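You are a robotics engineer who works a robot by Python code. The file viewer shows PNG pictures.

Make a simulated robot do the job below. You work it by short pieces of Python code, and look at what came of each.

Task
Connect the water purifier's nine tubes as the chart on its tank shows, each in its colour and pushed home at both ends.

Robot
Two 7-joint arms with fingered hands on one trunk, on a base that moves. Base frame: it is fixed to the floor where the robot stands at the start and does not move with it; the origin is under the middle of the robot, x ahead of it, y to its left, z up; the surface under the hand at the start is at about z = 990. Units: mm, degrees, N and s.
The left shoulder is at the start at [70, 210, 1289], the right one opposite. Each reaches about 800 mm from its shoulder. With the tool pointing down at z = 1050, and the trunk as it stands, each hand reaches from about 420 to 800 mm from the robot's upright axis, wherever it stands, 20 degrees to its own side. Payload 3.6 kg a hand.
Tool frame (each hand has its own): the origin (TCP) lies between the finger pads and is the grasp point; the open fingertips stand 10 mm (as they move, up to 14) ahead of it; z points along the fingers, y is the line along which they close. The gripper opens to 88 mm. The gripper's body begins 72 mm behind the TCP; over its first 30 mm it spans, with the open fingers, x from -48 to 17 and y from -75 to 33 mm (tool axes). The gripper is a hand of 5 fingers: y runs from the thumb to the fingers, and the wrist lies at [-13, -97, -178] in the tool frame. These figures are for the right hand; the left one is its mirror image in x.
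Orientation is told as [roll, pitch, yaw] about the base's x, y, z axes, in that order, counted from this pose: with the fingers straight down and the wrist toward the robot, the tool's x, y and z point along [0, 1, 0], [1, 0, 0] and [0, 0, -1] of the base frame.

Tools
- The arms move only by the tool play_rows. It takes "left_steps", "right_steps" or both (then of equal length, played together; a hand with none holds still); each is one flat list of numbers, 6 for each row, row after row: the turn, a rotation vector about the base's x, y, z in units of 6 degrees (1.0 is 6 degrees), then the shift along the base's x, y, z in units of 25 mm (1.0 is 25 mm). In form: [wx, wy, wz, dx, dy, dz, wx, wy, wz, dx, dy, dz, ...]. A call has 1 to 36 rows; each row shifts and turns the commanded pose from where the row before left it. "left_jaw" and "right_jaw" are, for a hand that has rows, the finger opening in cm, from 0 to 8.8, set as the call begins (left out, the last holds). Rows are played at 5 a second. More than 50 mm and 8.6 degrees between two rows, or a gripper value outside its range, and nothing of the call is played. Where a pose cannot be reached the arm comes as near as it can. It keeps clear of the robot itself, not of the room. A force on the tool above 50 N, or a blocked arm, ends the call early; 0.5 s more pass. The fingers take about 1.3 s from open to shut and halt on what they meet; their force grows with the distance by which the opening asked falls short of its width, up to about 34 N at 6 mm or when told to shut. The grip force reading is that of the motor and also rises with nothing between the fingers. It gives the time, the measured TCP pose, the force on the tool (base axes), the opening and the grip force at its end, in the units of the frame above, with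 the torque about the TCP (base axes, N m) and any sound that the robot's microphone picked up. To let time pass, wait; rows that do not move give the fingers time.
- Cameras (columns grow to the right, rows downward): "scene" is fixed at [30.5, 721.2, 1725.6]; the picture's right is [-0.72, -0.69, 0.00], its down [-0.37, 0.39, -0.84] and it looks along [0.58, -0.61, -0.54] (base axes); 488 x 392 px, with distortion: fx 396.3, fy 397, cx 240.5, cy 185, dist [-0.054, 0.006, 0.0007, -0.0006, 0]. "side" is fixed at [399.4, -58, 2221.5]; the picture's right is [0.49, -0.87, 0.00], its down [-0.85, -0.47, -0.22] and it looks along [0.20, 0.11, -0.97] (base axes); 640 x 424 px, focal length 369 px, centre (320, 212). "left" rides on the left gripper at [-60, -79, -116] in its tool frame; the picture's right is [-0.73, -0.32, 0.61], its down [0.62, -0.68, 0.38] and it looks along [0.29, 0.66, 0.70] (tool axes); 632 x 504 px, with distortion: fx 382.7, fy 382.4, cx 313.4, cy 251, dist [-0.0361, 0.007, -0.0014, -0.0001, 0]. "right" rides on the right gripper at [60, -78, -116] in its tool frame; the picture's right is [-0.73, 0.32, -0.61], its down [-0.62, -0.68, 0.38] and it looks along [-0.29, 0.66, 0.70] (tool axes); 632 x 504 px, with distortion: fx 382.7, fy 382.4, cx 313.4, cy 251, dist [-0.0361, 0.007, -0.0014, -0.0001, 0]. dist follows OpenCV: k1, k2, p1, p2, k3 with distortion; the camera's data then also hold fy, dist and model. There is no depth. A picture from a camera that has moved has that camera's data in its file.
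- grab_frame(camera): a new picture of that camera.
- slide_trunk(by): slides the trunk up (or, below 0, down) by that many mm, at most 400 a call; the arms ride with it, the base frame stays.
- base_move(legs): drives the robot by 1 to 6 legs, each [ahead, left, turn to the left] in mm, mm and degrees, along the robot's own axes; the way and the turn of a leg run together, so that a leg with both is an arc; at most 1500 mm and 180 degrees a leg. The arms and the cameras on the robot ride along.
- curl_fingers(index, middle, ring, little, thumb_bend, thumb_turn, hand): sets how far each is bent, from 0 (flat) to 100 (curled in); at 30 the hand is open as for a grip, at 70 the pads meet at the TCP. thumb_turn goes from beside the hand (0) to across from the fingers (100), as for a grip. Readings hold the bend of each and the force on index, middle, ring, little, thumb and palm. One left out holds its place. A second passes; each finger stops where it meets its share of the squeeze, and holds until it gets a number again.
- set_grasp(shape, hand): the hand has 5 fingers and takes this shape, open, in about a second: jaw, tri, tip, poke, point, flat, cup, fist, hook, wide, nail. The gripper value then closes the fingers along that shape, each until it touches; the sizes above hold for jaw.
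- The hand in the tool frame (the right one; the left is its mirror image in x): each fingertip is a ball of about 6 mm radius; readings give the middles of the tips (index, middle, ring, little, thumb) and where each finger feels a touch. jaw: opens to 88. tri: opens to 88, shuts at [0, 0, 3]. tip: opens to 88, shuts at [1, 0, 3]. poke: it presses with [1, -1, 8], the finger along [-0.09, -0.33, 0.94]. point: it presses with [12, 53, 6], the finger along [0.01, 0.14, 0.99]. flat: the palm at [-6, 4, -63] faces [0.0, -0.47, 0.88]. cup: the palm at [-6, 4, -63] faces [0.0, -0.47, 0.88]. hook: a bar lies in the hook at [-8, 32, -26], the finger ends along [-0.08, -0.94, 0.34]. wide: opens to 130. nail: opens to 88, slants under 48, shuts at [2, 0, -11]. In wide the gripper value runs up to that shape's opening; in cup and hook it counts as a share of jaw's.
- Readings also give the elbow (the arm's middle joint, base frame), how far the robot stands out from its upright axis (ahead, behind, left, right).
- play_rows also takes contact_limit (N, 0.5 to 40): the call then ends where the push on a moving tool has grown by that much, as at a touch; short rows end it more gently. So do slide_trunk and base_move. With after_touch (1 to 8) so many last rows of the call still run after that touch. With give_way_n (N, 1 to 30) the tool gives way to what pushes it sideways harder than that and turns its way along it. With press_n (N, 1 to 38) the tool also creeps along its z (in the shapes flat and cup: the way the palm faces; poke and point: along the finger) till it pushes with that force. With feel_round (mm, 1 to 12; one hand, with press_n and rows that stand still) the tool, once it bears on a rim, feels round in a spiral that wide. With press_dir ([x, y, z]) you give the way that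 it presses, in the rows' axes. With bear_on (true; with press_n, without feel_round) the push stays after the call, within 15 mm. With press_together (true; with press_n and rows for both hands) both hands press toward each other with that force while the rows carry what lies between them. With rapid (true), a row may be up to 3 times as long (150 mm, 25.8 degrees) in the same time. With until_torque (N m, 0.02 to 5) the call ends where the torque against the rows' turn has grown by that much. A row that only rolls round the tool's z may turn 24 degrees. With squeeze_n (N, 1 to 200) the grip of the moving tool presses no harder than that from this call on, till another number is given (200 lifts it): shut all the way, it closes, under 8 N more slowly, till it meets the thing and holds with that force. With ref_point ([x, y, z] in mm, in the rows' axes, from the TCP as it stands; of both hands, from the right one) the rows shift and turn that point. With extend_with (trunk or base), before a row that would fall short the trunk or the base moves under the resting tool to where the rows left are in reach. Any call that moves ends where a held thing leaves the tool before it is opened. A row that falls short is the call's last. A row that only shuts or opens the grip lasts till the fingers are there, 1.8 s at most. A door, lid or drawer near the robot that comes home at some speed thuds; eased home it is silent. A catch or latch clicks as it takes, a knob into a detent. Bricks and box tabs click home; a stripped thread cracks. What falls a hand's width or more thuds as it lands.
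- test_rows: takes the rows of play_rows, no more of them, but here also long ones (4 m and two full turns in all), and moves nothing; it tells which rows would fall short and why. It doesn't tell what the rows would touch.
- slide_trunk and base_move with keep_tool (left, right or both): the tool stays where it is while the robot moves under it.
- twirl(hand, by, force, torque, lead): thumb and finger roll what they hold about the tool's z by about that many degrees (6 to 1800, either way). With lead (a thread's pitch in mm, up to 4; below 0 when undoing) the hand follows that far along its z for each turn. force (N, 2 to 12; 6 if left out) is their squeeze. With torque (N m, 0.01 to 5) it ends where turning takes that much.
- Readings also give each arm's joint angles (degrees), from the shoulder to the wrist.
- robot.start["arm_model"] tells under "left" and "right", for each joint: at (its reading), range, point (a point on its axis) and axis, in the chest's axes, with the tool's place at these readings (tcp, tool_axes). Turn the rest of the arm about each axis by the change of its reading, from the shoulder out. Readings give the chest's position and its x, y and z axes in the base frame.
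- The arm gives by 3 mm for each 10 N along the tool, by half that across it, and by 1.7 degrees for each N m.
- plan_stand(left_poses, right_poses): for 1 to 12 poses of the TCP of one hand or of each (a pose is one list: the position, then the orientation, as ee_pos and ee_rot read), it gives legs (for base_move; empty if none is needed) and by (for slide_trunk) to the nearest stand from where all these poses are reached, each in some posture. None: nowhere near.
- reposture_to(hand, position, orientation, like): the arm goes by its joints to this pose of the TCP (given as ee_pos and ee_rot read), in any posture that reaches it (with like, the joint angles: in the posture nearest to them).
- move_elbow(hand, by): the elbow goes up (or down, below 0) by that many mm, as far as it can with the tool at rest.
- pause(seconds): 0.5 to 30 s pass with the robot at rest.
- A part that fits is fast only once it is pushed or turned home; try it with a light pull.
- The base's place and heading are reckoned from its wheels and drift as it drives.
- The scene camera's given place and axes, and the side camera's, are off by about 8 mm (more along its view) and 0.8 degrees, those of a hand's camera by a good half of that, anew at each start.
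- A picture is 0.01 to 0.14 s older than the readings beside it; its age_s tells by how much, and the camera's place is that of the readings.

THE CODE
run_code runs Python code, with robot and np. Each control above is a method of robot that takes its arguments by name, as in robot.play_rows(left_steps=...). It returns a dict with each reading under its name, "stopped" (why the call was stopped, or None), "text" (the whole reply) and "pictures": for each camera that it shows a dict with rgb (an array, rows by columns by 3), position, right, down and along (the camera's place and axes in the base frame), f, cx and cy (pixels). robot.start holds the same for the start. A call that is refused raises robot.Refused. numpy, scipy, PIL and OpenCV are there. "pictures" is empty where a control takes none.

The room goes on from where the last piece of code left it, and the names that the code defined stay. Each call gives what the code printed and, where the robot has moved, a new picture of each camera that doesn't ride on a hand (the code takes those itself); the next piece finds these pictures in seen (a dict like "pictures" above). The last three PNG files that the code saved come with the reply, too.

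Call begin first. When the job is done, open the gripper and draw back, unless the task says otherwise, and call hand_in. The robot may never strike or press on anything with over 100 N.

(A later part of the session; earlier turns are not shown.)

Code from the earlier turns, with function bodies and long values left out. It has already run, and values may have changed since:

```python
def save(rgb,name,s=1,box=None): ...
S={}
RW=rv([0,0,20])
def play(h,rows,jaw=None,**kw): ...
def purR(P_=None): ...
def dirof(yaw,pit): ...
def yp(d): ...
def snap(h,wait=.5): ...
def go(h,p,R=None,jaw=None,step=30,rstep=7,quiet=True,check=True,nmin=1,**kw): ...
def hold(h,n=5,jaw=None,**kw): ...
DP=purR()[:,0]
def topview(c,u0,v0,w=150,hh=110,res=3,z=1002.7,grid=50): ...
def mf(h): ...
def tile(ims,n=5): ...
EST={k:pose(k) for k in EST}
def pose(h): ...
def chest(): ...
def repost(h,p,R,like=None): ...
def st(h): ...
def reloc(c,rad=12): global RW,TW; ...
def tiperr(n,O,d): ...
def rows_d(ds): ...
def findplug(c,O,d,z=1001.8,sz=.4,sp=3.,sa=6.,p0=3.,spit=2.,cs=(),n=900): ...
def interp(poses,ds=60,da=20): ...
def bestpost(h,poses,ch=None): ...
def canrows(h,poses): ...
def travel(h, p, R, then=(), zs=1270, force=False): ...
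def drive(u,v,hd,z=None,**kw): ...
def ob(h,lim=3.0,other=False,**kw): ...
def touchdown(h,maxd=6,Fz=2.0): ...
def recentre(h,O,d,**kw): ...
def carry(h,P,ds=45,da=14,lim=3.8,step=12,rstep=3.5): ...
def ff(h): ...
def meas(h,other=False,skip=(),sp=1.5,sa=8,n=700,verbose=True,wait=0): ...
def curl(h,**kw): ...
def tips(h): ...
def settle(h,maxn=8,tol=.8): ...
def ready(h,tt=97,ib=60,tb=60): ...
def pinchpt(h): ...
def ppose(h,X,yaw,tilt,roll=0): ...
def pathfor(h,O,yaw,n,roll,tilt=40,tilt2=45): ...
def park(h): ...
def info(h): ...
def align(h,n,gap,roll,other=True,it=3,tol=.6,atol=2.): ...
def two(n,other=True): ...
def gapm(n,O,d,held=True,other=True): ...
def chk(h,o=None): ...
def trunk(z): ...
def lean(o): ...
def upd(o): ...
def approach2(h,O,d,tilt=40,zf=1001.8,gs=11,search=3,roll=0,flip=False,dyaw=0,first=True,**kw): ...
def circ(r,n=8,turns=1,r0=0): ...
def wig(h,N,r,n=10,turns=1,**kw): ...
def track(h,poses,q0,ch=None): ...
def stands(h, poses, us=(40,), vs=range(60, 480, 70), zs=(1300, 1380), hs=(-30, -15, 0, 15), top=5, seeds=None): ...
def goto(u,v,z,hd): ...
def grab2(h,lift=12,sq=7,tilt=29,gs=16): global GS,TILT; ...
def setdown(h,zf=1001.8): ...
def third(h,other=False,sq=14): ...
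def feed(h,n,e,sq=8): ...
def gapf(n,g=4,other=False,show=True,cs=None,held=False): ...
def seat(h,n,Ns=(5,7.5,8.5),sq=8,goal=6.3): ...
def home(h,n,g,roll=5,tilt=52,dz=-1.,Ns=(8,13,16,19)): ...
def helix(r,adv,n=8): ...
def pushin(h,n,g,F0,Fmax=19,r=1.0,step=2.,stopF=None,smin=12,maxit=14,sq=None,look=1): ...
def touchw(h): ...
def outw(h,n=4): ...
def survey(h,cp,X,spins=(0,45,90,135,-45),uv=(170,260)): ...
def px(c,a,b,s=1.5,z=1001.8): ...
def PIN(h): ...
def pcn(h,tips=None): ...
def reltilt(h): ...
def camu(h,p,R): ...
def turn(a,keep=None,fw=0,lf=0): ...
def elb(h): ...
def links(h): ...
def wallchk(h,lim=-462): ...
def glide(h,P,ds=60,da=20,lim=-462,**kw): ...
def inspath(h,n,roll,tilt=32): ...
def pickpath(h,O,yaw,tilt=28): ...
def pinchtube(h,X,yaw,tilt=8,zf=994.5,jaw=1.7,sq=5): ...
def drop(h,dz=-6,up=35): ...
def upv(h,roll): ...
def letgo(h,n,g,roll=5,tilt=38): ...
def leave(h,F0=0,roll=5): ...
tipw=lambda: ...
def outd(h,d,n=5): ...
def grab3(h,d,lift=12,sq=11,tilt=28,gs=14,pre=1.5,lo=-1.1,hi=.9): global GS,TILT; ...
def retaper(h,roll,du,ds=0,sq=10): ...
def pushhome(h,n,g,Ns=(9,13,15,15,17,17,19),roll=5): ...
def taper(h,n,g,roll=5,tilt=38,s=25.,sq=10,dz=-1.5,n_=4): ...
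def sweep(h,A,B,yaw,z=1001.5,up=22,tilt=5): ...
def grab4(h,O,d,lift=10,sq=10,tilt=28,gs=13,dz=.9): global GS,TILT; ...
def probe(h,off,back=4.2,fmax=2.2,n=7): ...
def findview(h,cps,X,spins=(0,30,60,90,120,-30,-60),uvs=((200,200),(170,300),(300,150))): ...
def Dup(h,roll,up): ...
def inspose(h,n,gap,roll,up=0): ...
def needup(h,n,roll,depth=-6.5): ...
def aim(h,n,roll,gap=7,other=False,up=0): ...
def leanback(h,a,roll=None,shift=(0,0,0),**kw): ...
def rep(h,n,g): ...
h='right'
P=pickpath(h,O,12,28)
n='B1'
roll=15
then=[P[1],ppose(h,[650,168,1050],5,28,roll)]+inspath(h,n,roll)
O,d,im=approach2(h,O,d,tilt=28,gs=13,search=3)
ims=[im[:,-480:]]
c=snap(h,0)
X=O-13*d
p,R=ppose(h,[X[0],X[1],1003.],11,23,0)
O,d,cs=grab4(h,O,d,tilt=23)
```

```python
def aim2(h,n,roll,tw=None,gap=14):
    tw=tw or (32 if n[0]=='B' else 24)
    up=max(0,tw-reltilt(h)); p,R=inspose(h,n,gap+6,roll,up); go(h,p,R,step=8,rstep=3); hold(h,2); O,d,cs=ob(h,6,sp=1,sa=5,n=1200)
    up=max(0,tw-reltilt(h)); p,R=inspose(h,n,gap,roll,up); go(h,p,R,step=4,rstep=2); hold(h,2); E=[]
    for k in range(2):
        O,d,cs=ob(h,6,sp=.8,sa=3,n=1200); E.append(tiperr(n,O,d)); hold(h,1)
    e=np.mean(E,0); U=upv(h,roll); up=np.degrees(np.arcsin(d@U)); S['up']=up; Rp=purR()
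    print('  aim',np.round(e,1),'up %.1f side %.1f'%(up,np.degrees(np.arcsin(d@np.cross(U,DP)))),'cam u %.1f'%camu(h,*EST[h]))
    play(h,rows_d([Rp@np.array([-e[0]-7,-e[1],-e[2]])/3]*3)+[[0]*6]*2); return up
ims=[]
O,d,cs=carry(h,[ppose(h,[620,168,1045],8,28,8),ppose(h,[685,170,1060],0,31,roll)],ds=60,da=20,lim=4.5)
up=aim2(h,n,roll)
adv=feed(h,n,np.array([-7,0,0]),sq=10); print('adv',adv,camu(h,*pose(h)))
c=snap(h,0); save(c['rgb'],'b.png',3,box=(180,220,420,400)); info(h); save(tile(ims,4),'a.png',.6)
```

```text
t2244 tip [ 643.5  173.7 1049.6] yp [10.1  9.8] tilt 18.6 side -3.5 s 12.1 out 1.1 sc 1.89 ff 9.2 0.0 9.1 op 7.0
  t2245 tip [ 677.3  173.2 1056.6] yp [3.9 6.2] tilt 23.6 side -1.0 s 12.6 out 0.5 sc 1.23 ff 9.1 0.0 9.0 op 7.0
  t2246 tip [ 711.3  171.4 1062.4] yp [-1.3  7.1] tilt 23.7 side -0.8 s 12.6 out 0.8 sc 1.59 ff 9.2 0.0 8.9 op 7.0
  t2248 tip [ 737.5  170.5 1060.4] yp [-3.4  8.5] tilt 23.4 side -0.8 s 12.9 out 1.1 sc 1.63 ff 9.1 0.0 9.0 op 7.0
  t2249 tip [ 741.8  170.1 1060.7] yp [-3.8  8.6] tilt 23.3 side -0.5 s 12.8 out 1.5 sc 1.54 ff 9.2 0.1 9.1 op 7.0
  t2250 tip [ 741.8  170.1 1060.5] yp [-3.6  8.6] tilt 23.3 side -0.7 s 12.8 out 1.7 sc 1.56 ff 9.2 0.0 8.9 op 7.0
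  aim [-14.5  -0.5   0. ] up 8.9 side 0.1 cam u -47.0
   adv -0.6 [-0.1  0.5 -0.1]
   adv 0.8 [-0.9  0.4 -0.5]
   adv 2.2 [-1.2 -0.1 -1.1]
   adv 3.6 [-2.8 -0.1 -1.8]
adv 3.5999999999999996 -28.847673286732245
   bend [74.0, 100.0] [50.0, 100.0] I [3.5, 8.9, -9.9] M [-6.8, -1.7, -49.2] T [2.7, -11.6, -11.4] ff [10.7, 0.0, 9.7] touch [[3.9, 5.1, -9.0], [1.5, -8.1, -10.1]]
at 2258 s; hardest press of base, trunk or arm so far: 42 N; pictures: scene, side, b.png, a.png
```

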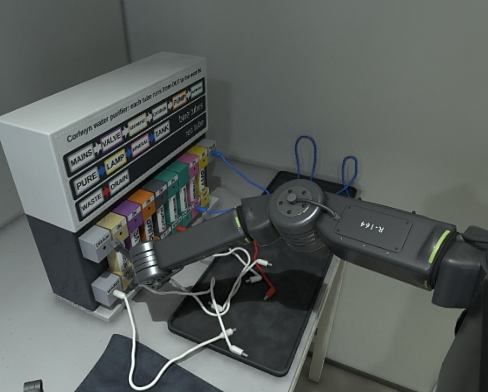

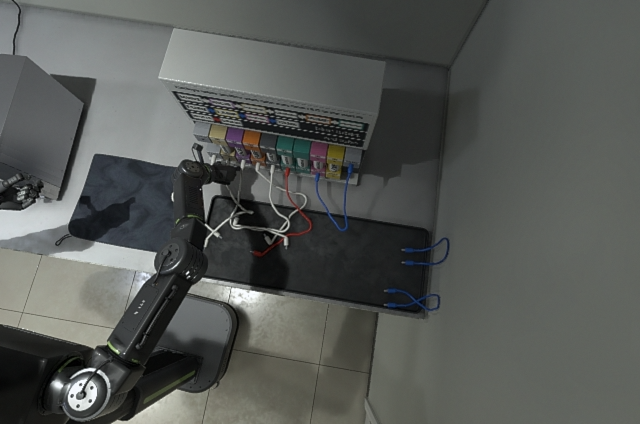

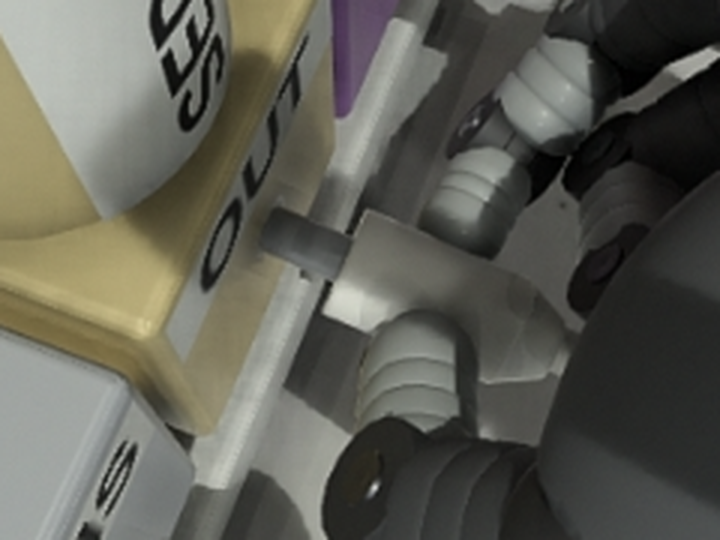

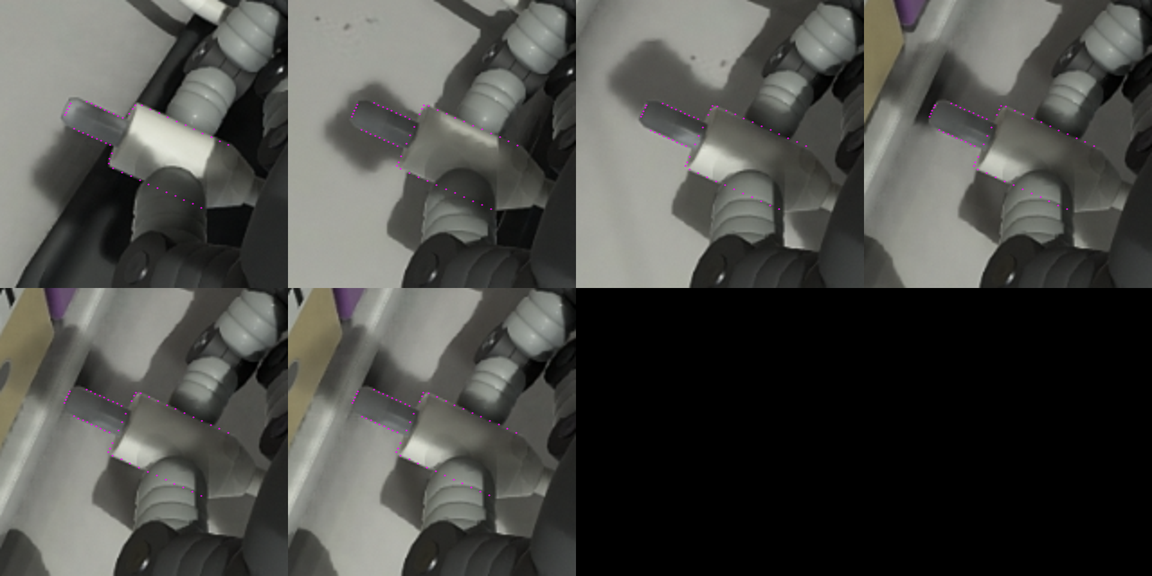

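```python
def straighten(h,n,roll,up,L=24,N=2.5):
    U=upv(h,roll); m=max(2,int(up/1.6)); o=play(h,rows_d([U*L*np.sin(np.radians(up))/m]*m)+[[0]*6]*4,press_n=N,press_dir=[float(x) for x in RW@DP]); chk(h,o); return rep(h,n,10.5)
ims=[]
g=straighten(h,n,roll,up-1); save(tile(ims,2),'a.png')
```

```text
gap 7.8 [1.8 1.9] sc 1.97 s 12.7 ff 10.4 9.6
     pinch [-20.5  -0.7   0.2] F [-2.5 -0.1 -1.8] dff 0.8 cam -27
at 2260 s; hardest press of base, trunk or arm so far: 42 N; pictures: scene, side, a.png
```

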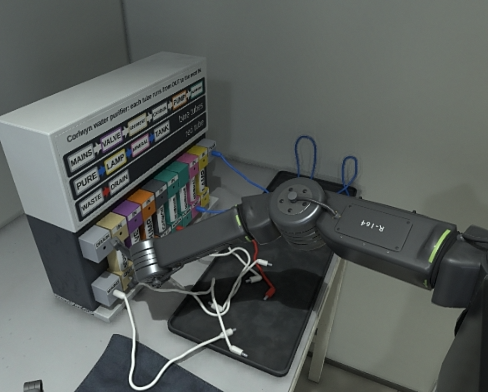

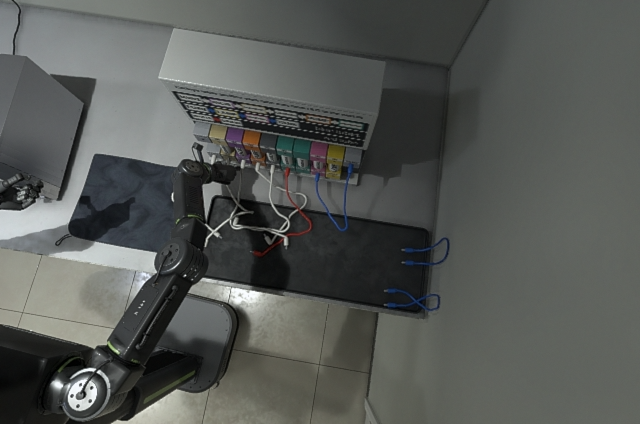

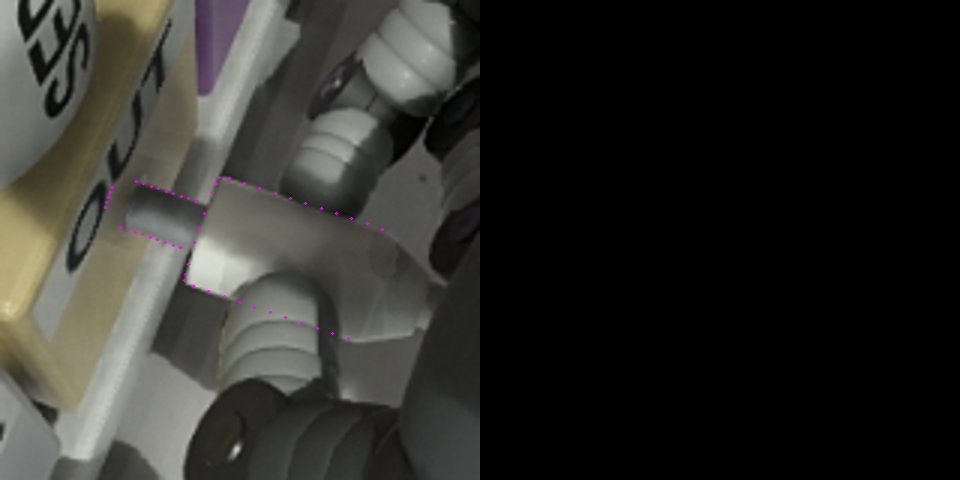

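```python
def seat2(h,n,g,Ns=(5.5,7,8,9,9.5),goal=6.4,sq=11):
    for N in Ns:
        a=yp(purR().T@S['plug'][1]); lat=np.clip(np.radians(a)*20*.5,-.8,.8)
        play(h,rows_d([[0,lat[0],lat[1]]])+[[0]*6])
        o=wig(h,N,1.3,squeeze_n=sq); chk(h,o); g=rep(h,n,g)
        if g<goal or S['s']<8.5: break
    return g
def finish(h,n,g,roll):
    assert g<7.1
    g=letgo(h,n,g,roll); assert g<8.5
    F0=taper(h,n,g,roll); g=gapf(n,g,held=True)
    g,ok=pushhome(h,n,g)
    if ok: leave(h,F0,roll); g=gapf(n,0.)
    return g,ok,F0
ims=[]
g=seat2(h,n,g)
g,ok,F0=finish(h,n,g,roll)
save(tile(ims,4),'a.png',.6)
```

```text
wig adv 1.8 F [-3.4 -0.4 -1.5] []
   gap 7.2 [0.9 2.8] sc 1.83 s 11.8 ff 11.6 10.3
     pinch [-19.    0.3   0.3] F [-3.4 -0.5 -1.5] dff 1.3 cam -25
   wig adv 2.9 F [-5.7 -1.1 -1.8] []
   gap 5.0 [1.2 1.6] sc 1.71 s 11.7 ff 12.3 10.5
     pinch [-16.8   1.    1.1] F [-5.6 -1.3 -1.8] dff 1.8 cam -22
   gap 6.2 [1.5 1.2] sc 1.79 s 30.7 ff 0.1 0.0
   bend [74.0, 100.0] [50.0, 100.0] I [3.5, 9.0, -10.7] M [-6.5, -2.2, -49.8] T [0.8, -11.5, -11.9] ff [9.6, 0.1, 8.3] touch [[6.9, 5.8, -5.4], [4.5, -7.7, -6.3]]
   out 3.6138311761568964 F [-2.4 -0.9 -0.4]
   bend [74.0, 100.0] [50.0, 100.0] I [3.8, 8.4, -8.7] M [-7.3, -2.3, -49.0] T [3.3, -11.5, -11.8] ff [10.5, 0.1, 8.5] touch [[6.9, 4.2, -5.1], [4.2, -8.1, -6.0]]
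   out 4.556599980525615 F [-2.1 -1.1 -0.3]
   bend [74.0, 100.0] [50.0, 100.0] I [4.9, 8.6, -9.7] M [-6.2, -1.9, -48.6] T [1.5, -12.4, -11.3] ff [11.8, 0.1, 8.9] touch [[6.9, 4.8, -5.8], [5.8, -7.7, -7.0]]
   out 2.3470882944292817 F [-3.7 -1.4 -0.4]
   gap 6.0 [-1.1  1.9] sc 1.71 s 24.8 ff 11.8 8.9
   wig adv 4.1 F [-8.8 -1.5  0.2] []
   gap 5.6 [-3.  4.] sc 1.56 s 23.7 ff 14.4 13.2
     out 4.090698138620972 None
   wig adv 3.0 F [-13.2  -1.6   0.1] []
   gap 3.8 [-1.3  2.7] sc 1.55 s 22.6 ff 14.6 14.7
     out 2.7489106253684397 None
HEARD snap
   wig adv 3.4 F [-13.9  -1.4   0.5] []
   gap 0.5 [-1.6  2. ] sc 1.53 s 21.9 ff 14.5 15.3
     out 2.3244257251279867 snap
HOME B1 gap 0.5
   gap 0.3 [-0.5  1.4] sc 1.92 s 34.0 ff 0.1 0.1
at 2314 s; hardest press of base, trunk or arm so far: 42 N; pictures: scene, side, a.png
```

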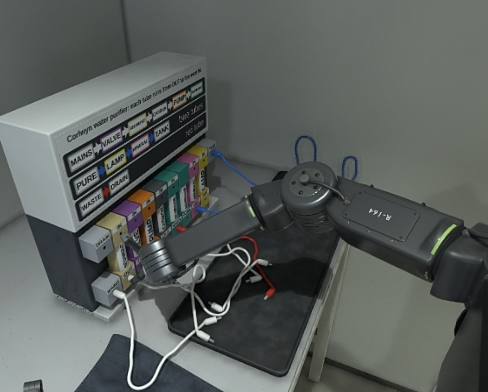

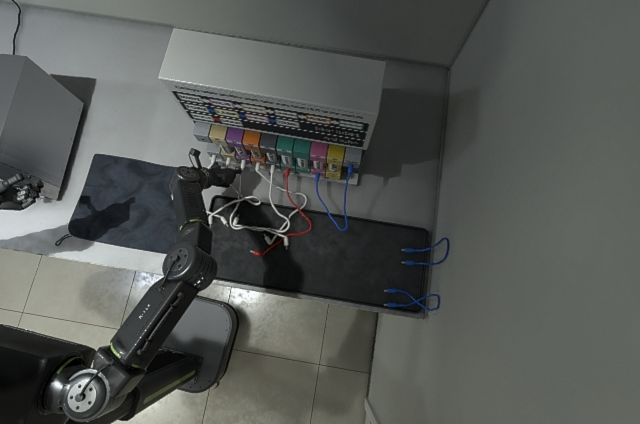

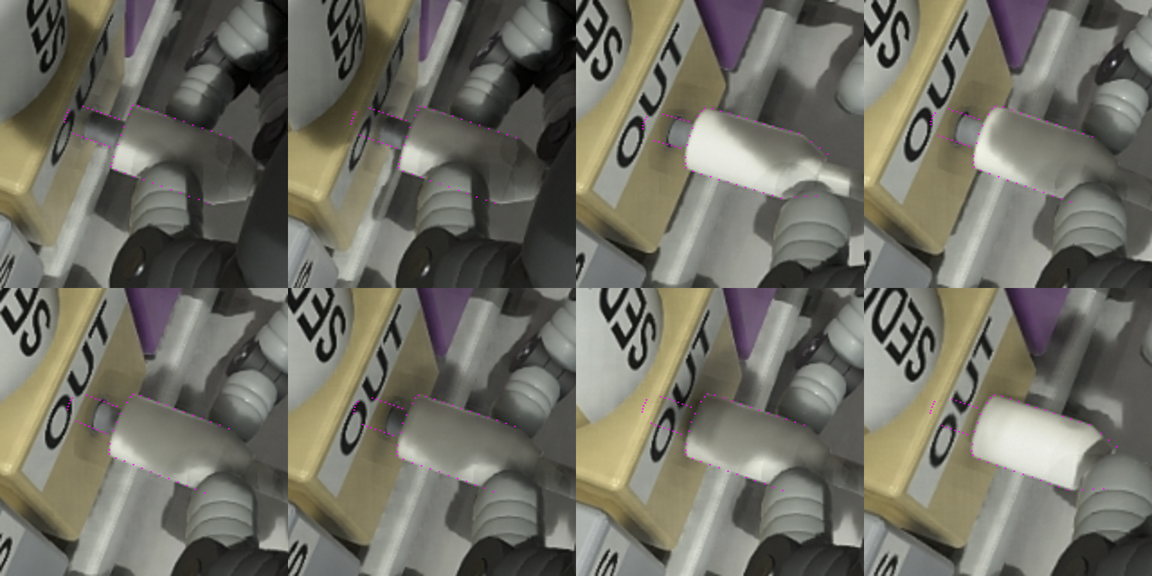

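```python
glide(h,[ppose(h,[650,160,1170],15,32,20)])
c=survey(h,np.array([400,40,1300.]),np.array([570,90,1000.]),uv=(220,210))
save(c['rgb'],'a.png',1.5); save(topview(c,570,80,w=230,hh=170,res=2.4),'b.png')
```

```text
at 2321 s; hardest press of base, trunk or arm so far: 42 N; pictures: scene, side, a.png, b.png
```

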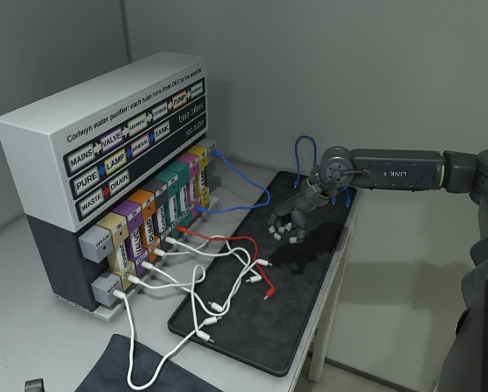

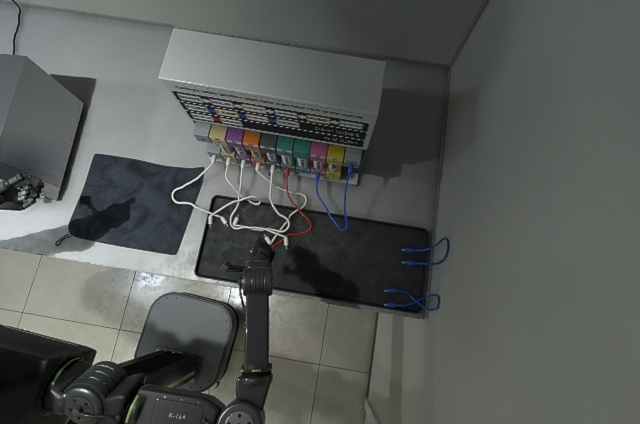

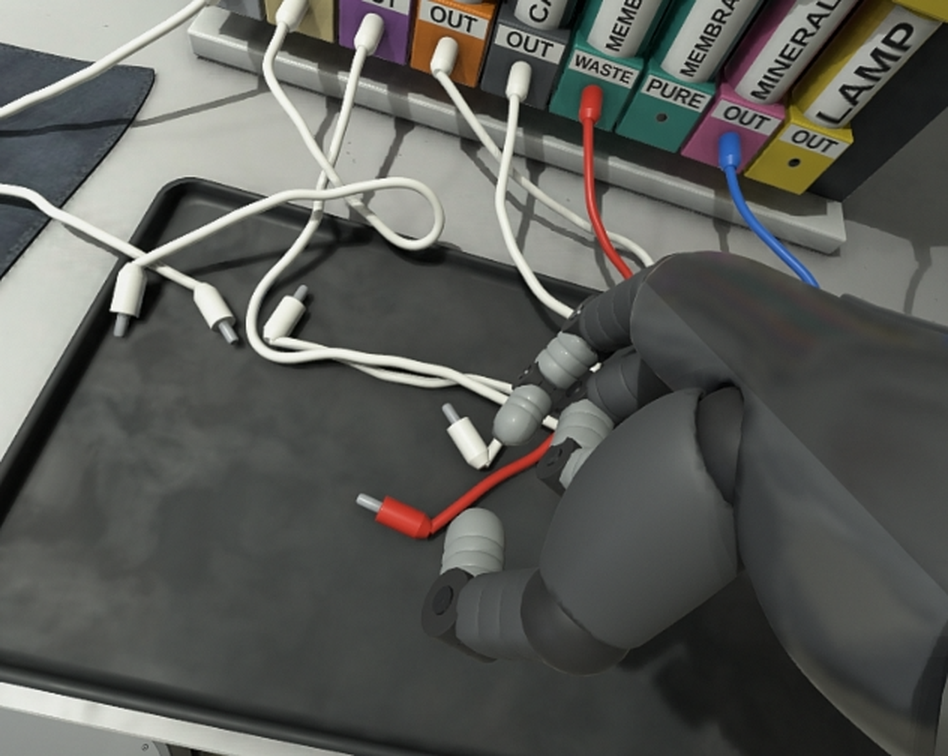

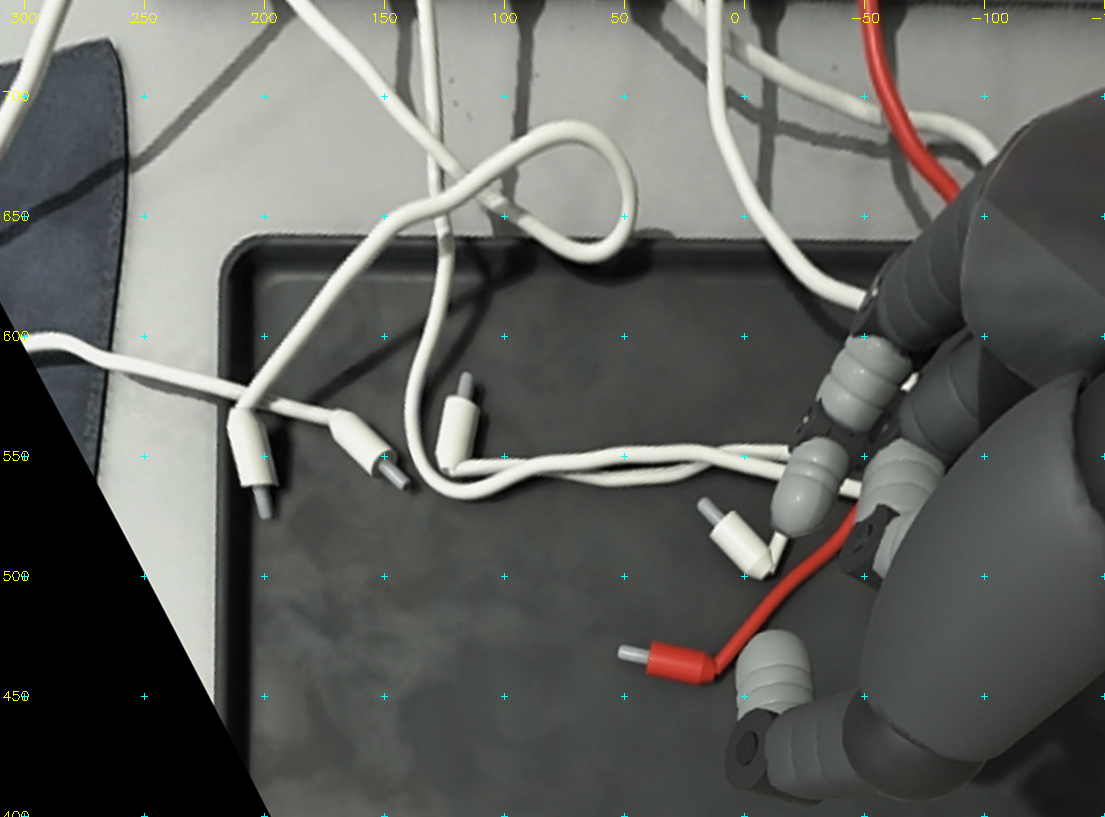

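```python
c=survey(h,np.array([430,-130,1220.]),np.array([530,-40,1000.]),uv=(180,230))
save(c['rgb'],'a.png',1.5); save(topview(c,530,-10,w=160,hh=120,res=3.2),'b.png'); st(h)
```

```text
right p [ 451.84 -122.13 1066.4 ] q [  24.   74.  -30.   60.  -70.   65. -173.] elb [ 133.  -60. 1295.] F [-0.6   0.11 -0.5 ] open 23.4 grip 0.1
at 2324 s; hardest press of base, trunk or arm so far: 42 N; pictures: scene, side, a.png, b.png
```

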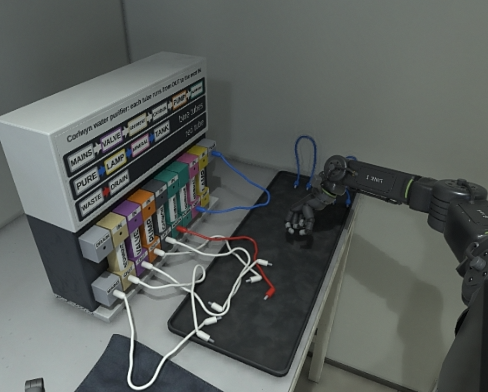

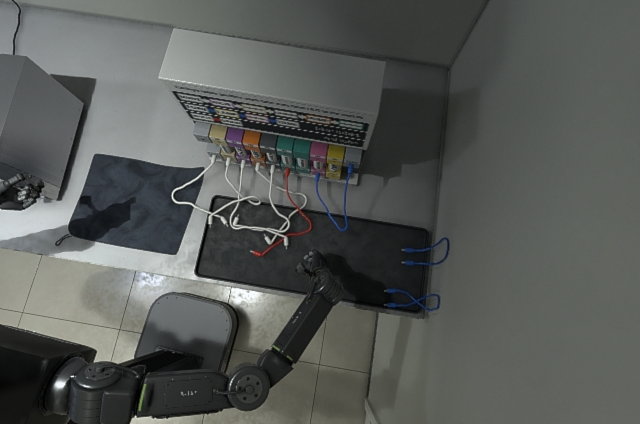

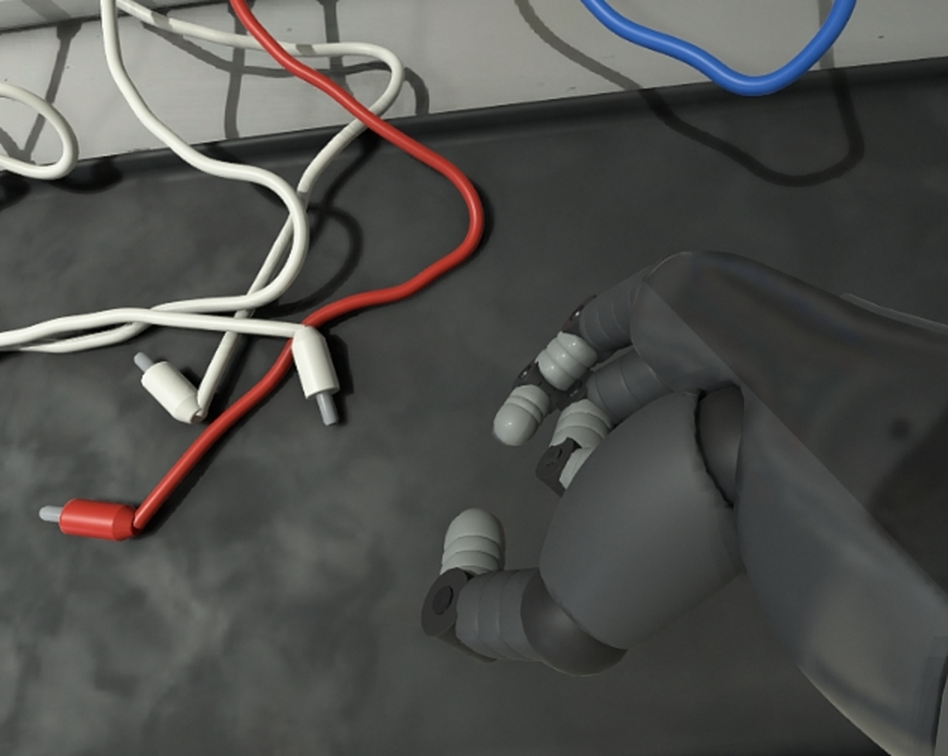

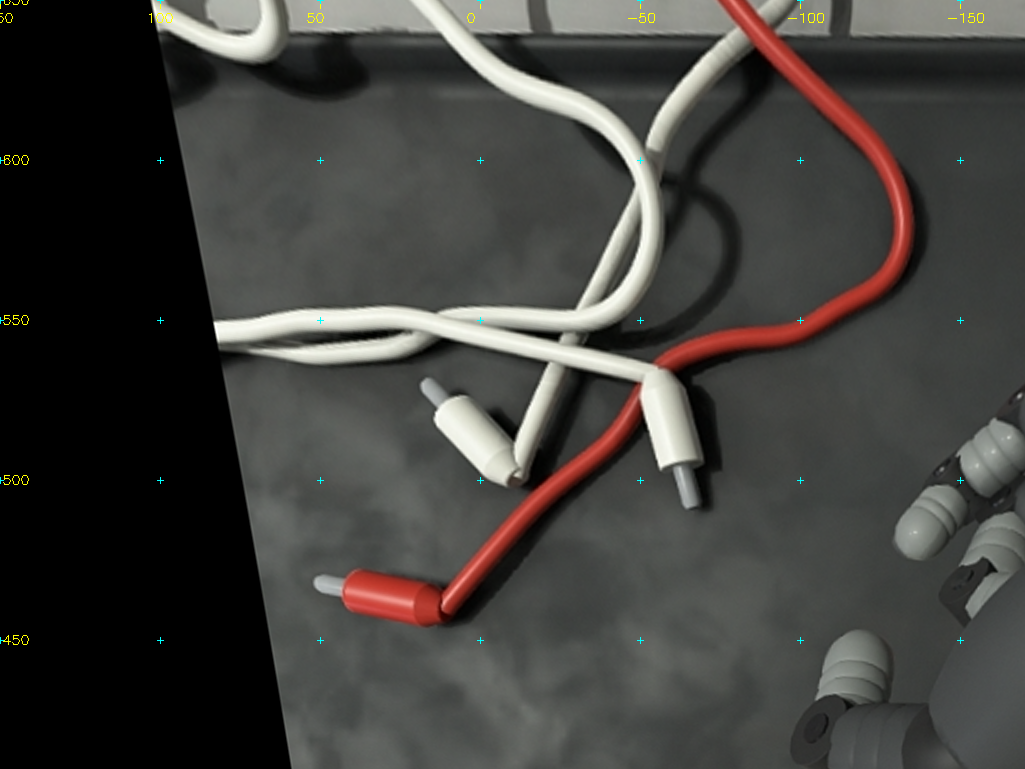

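```python
O,d=px(c,(64,516),(136,524)); O,d,sb=findplug(c,O,d)
def redpath(roll): return [ppose(h,[465,27,1060],83,28),ppose(h,[465,27,1002],83,28),ppose(h,[440,-110,1015],100,26),ppose(h,[480,-90,1090],85,28,roll*.6),ppose(h,[580,40,1170],45,28,roll),ppose(h,[660,190,1195],10,26,roll)]+inspath(h,'T0',roll,26)
for roll in (15,35,50):
    w,Qs,Es=bestpost(h,redpath(roll)); print(roll,round(w),np.round(Qs[0]),np.round(Qs[-1]))
print(canrows(h,[(np.array([452,-100,1120.]),EST[h][1])]+redpath(45)))
```

```text
px [ 465.7   41.8 1001.8] 79
  plug [ 465.61   38.62 1001.89] [78.8  2.8] score 2.03
15 6 [ -4.  82. -21. 100. 102. -25.   7.] [ 101.   18. -121.   66.   69.  -68.  162.]
35 13 [ 63.  87. -95. 100. 115. -18.   0.] [  99.   26. -113.   68.   78.  -58.  159.]
50 5 [ 63.  87. -95. 100. 115. -18.   0.] [  99.   31. -113.   67.   91.  -48.  154.]
(False, 'right hand would fall short: row 7, 8, 9, 10, 11, 29 (row 7: joint 7 at its end (1 is at the shoulder); short by 4.0 mm and 0.0 degrees; another posture of the arm reaches the last pose; with extend_with the robot looks for a place from which the rows are in reach)')
at 2324 s; hardest press of base, trunk or arm so far: 42 N; pictures: scene, side
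```

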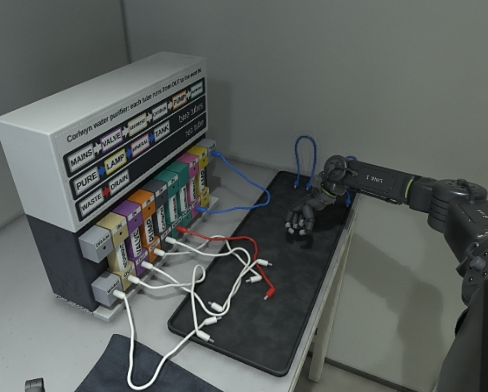

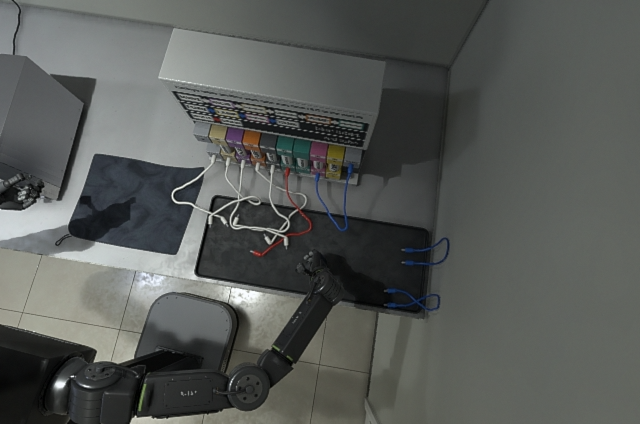

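```python
cp0,cR0=chest()
for n_ in ('T0','T2','T4'):
    for z in (1380,1440,1500):
        out=[]
        for roll in (15,35,50):
            w,Qs,Es=track(h,interp(inspath(h,n_,roll,26)),[[99,26,-113,68,78,-58,159],[90,30,-110,70,-110,60,-20]],(np.array([cp0[0],cp0[1],z]),cR0))
            out.append((roll,np.round(w).tolist(),np.round(Qs[-1][0][4:]).tolist()))
        print(n_,z,out)
print(robot.start['arm_model']['right'] if False else '', [l for l in robot.start['text'].split('\n') if 'trunk' in l.lower()][:3])
```

```text
T0 1380 [(15, [10.0, 11.0], [69.0, -67.0, 162.0]), (35, [13.0, 19.0], [79.0, -56.0, 159.0]), (50, [18.0, 22.0], [90.0, -49.0, 154.0])]
T0 1440 [(15, [8.0, 13.0], [60.0, -67.0, 164.0]), (35, [11.0, 22.0], [71.0, -55.0, 161.0]), (50, [18.0, 26.0], [84.0, -45.0, 154.0])]
T0 1500 [(15, [9.0, 15.0], [51.0, -65.0, 163.0]), (35, [12.0, 26.0], [63.0, -52.0, 160.0]), (50, [20.0, 30.0], [80.0, -41.0, 152.0])]
T2 1380 [(15, [12.0, 13.0], [65.0, -63.0, 153.0]), (35, [19.0, 19.0], [82.0, -54.0, 145.0]), (50, [19.0, 20.0], [97.0, -49.0, 136.0])]
T2 1440 [(15, [14.0, 16.0], [58.0, -61.0, 155.0]), (35, [23.0, 23.0], [76.0, -50.0, 147.0]), (50, [24.0, 24.0], [94.0, -44.0, 135.0])]
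T2 1500 [(15, [16.0, 19.0], [51.0, -58.0, 155.0]), (35, [26.0, 27.0], [71.0, -46.0, 146.0]), (50, [25.0, 25.0], [93.0, -40.0, 131.0])]
T4 1380 [(15, [15.0, 16.0], [66.0, -57.0, 139.0]), (35, [17.0, 17.0], [89.0, -52.0, 126.0]), (50, [-15.0, -15.0], [108.0, -53.0, 112.0])]
T4 1440 [(15, [19.0, 20.0], [60.0, -54.0, 142.0]), (35, [19.0, 19.0], [86.0, -47.0, 126.0]), (50, [-23.0, -24.0], [107.0, -48.0, 109.0])]
T4 1500 [(15, [23.0, 24.0], [55.0, -49.0, 142.0]), (35, [-15.0, -16.0], [87.0, -41.0, 122.0]), (50, [-40.0, -40.0], [110.0, -46.0, 99.0])]
 ['trunk travel left (down, up): [-825.0, 115.0]']
at 2324 s; hardest press of base, trunk or arm so far: 42 N; pictures: none, as the robot has not moved
```

```python
roll=38; n='T0'
hold(h,3,jaw=2.0,squeeze_n=20)
go(h,[455,-100,1230],EST[h][1],step=30)
p,R=ppose(h,[470,0,1200],80,28); repost(h,p,R,like=[70,85,-95,110,110,-25,10])
print(canrows(h,redpath(roll)[:5]))
go(h,*ppose(h,[465,15,1060],80,28),step=30)
O,d,im=approach2(h,O,d,tilt=28,gs=13,search=2.5)
ims=[im[:,-480:]]; info(h); c=snap(h,0); save(c['rgb'],'b.png',1.5)
```

```text
go right err [-0.45  4.83  3.2 ] rot [ 0.01  0.02 -0.06] q [  34.   85.  -24.   76.  -72.   78. -154.]
right p [ 470.9     3.36 1190.4 ] q [ 63.  96. -71. 106. 109. -38.  15.] elb [  68.  -72. 1387.] F [-0.13 -0.38 -0.1 ] open 19.8 grip 0.0
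(True, 'every row is in reach')
  plug [ 466.62   39.35 1002.13] [80.   3.8] score 2.25
  plug [ 466.39   39.44 1002.19] [79.9  3.7] score 2.17
  touch 1.3 [0.3, 0.3, 0.0, 0.1, 0.2, 0.0] [[-2.2, 11.7, -5.0], None, None, None, None] z 1000.5
  plug [ 463.72   41.04 1002.28] [80.7  3.9] score 2.18
   bend [71.0, 93.0] [50.0, 100.0] I [1.7, 15.1, -9.1] M [-6.9, -3.3, -39.7] T [2.0, -17.3, -10.8] ff [0.0, 0.1, 0.1] touch []
at 2345 s; hardest press of base, trunk or arm so far: 42 N; pictures: scene, side, b.png
```

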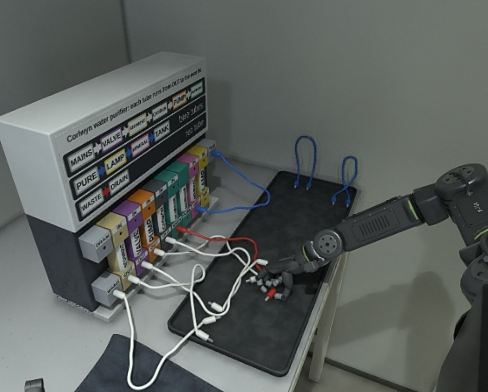

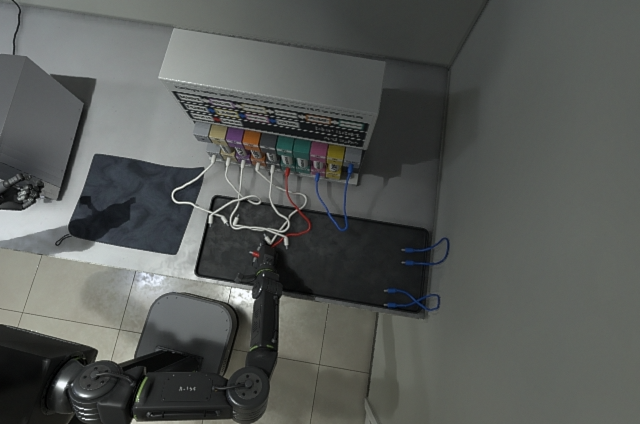

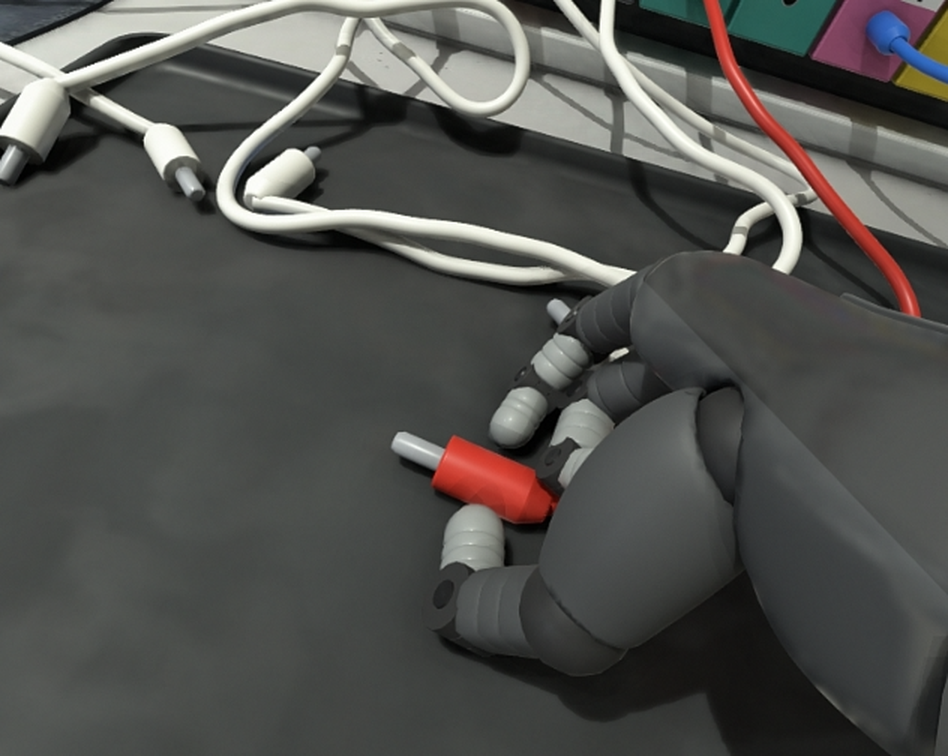

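```python
O,d,cs=grab4(h,O,d); info(h)
O,d,cs=carry(h,[ppose(h,[425,-30,1016],88,26),ppose(h,[425,-125,1016],100,26)],ds=60,da=20,lim=4.)
save(tile(ims,4),'a.png',.5); save(cs[0]['rgb'],'b.png',1.5)
```

```text
z 1003.0 axis 1001.4 [0.1, 0.2, 0.1, 0.0, 0.0]
   ff [9.0, 0.0, 0.0, 0.0, 9.5] op 7.2
  t2349 tip [ 463.4   54.4 1014.5] yp [83.6  2.5] tilt 25.4 side -3.7 s 13.1 out 0.0 sc 2.18 ff 9.1 0.0 9.1 op 7.2
   bend [74.0, 100.0] [50.0, 100.0] I [5.0, 8.0, -10.2] M [-7.4, -2.9, -49.1] T [1.4, -12.3, -12.4] ff [9.1, 0.0, 9.1] touch [[5.7, 5.1, -9.9], [2.3, -8.1, -12.2]]
  t2350 tip [ 443.7   26.9 1014.9] yp [87.7  1.6] tilt 25.6 side -3.9 s 13.0 out -0.0 sc 2.15 ff 9.3 0.1 9.1 op 7.2
  t2352 tip [ 420.8   -6.6 1016.3] yp [92.2  0. ] tilt 25.8 side -4.1 s 13.1 out 0.2 sc 2.07 ff 9.2 0.0 9.1 op 7.2
  t2354 tip [ 419.9  -52.  1017.9] yp [97.7  0.8] tilt 25.4 side -3.9 s 13.1 out 0.5 sc 2.05 ff 9.2 0.0 9.2 op 7.2
  t2356 tip [ 418.  -100.9 1017.2] yp [104.3   0.4] tilt 25.6 side -4.0 s 13.2 out 1.1 sc 1.94 ff 9.1 0.0 9.3 op 7.2
at 2356 s; hardest press of base, trunk or arm so far: 42 N; pictures: scene, side, a.png, b.png
```

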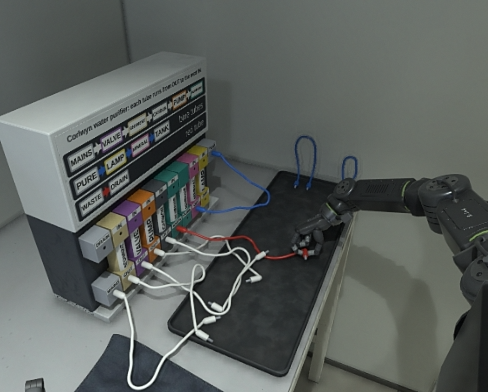

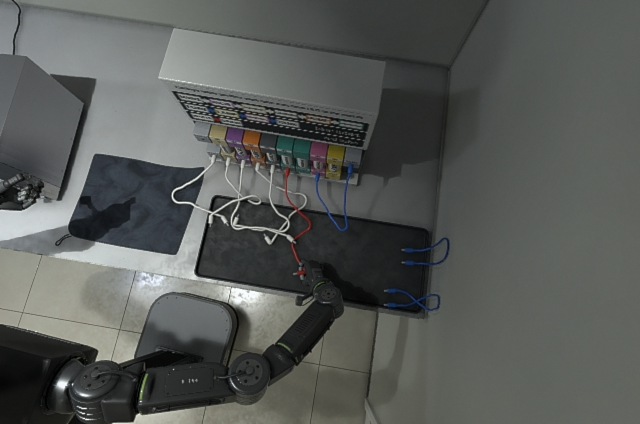

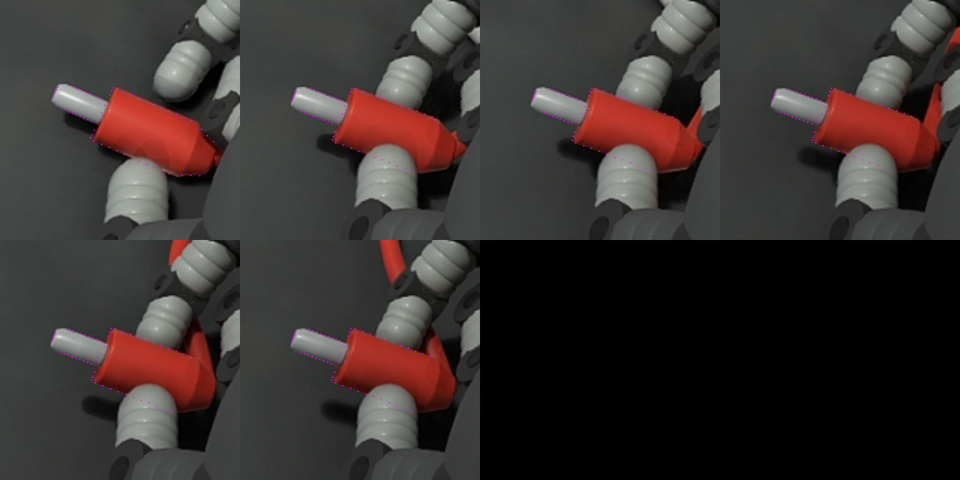

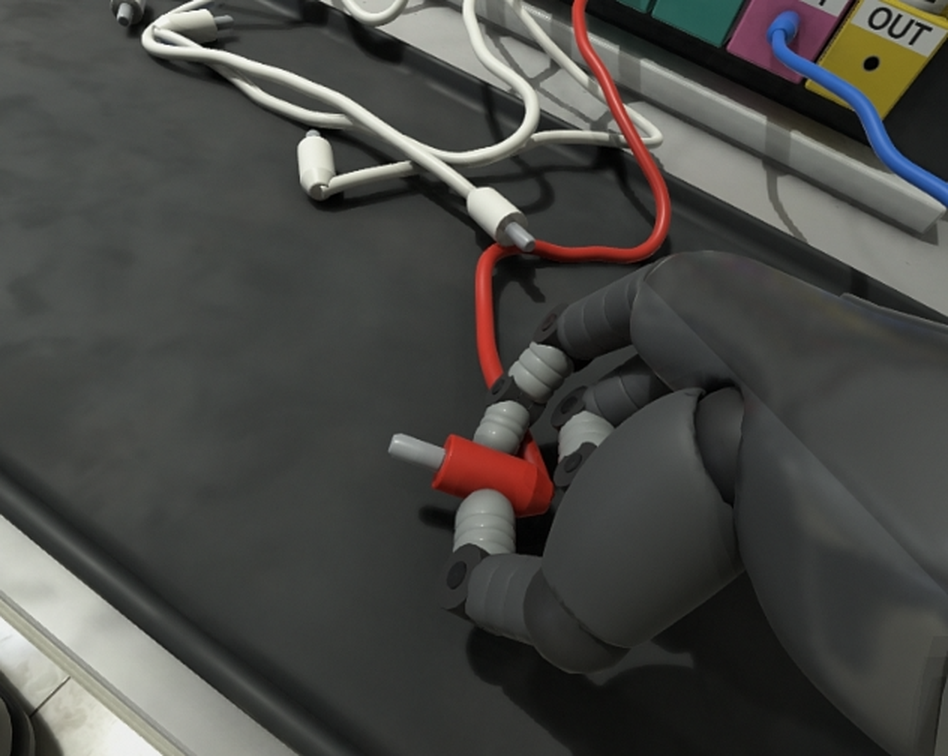

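```python
ims=[]
P=[ppose(h,[450,-185,1018],105,26),ppose(h,[480,-185,1085],95,28,20)]
ok,t=canrows(h,P); print(ok,t)
if not ok: P=[ppose(h,[440,-170,1018],100,20),ppose(h,[470,-165,1085],95,24,10)]
O,d,cs=carry(h,P,ds=60,da=20,lim=4.)
save(tile(ims,4),'a.png',.5); save(cs[0]['rgb'],'b.png',1.5)
```

```text
False right hand would fall short: row 2 (row 2: the arm is stretched; short by 31.0 mm and 2.0 degrees; no clear posture reaches the last pose from here; it does with the base 71.0 mm ahead and -71.0 to the left; it does with the tool turned by [-13.0, -27.0, -2.0] degrees about the base axes; with extend_with the robot looks for a place from which the rows are in reach)
  t2358 tip [ 432.1 -144.7 1016.6] yp [104.5  -6.3] tilt 26.2 side -4.4 s 12.9 out 0.4 sc 1.94 ff 9.0 0.0 9.3 op 6.9
  t2360 tip [ 448.4 -142.4 1050. ] yp [102.5  -3.8] tilt 26.3 side -4.8 s 12.8 out 0.3 sc 1.89 ff 9.2 0.0 9.1 op 6.9
  t2362 tip [ 464.1 -139.1 1084.7] yp [100.3  -1.7] tilt 26.3 side -4.9 s 12.8 out 0.8 sc 1.90 ff 9.0 0.0 9.3 op 6.9
at 2362 s; hardest press of base, trunk or arm so far: 42 N; pictures: scene, side, a.png, b.png
```

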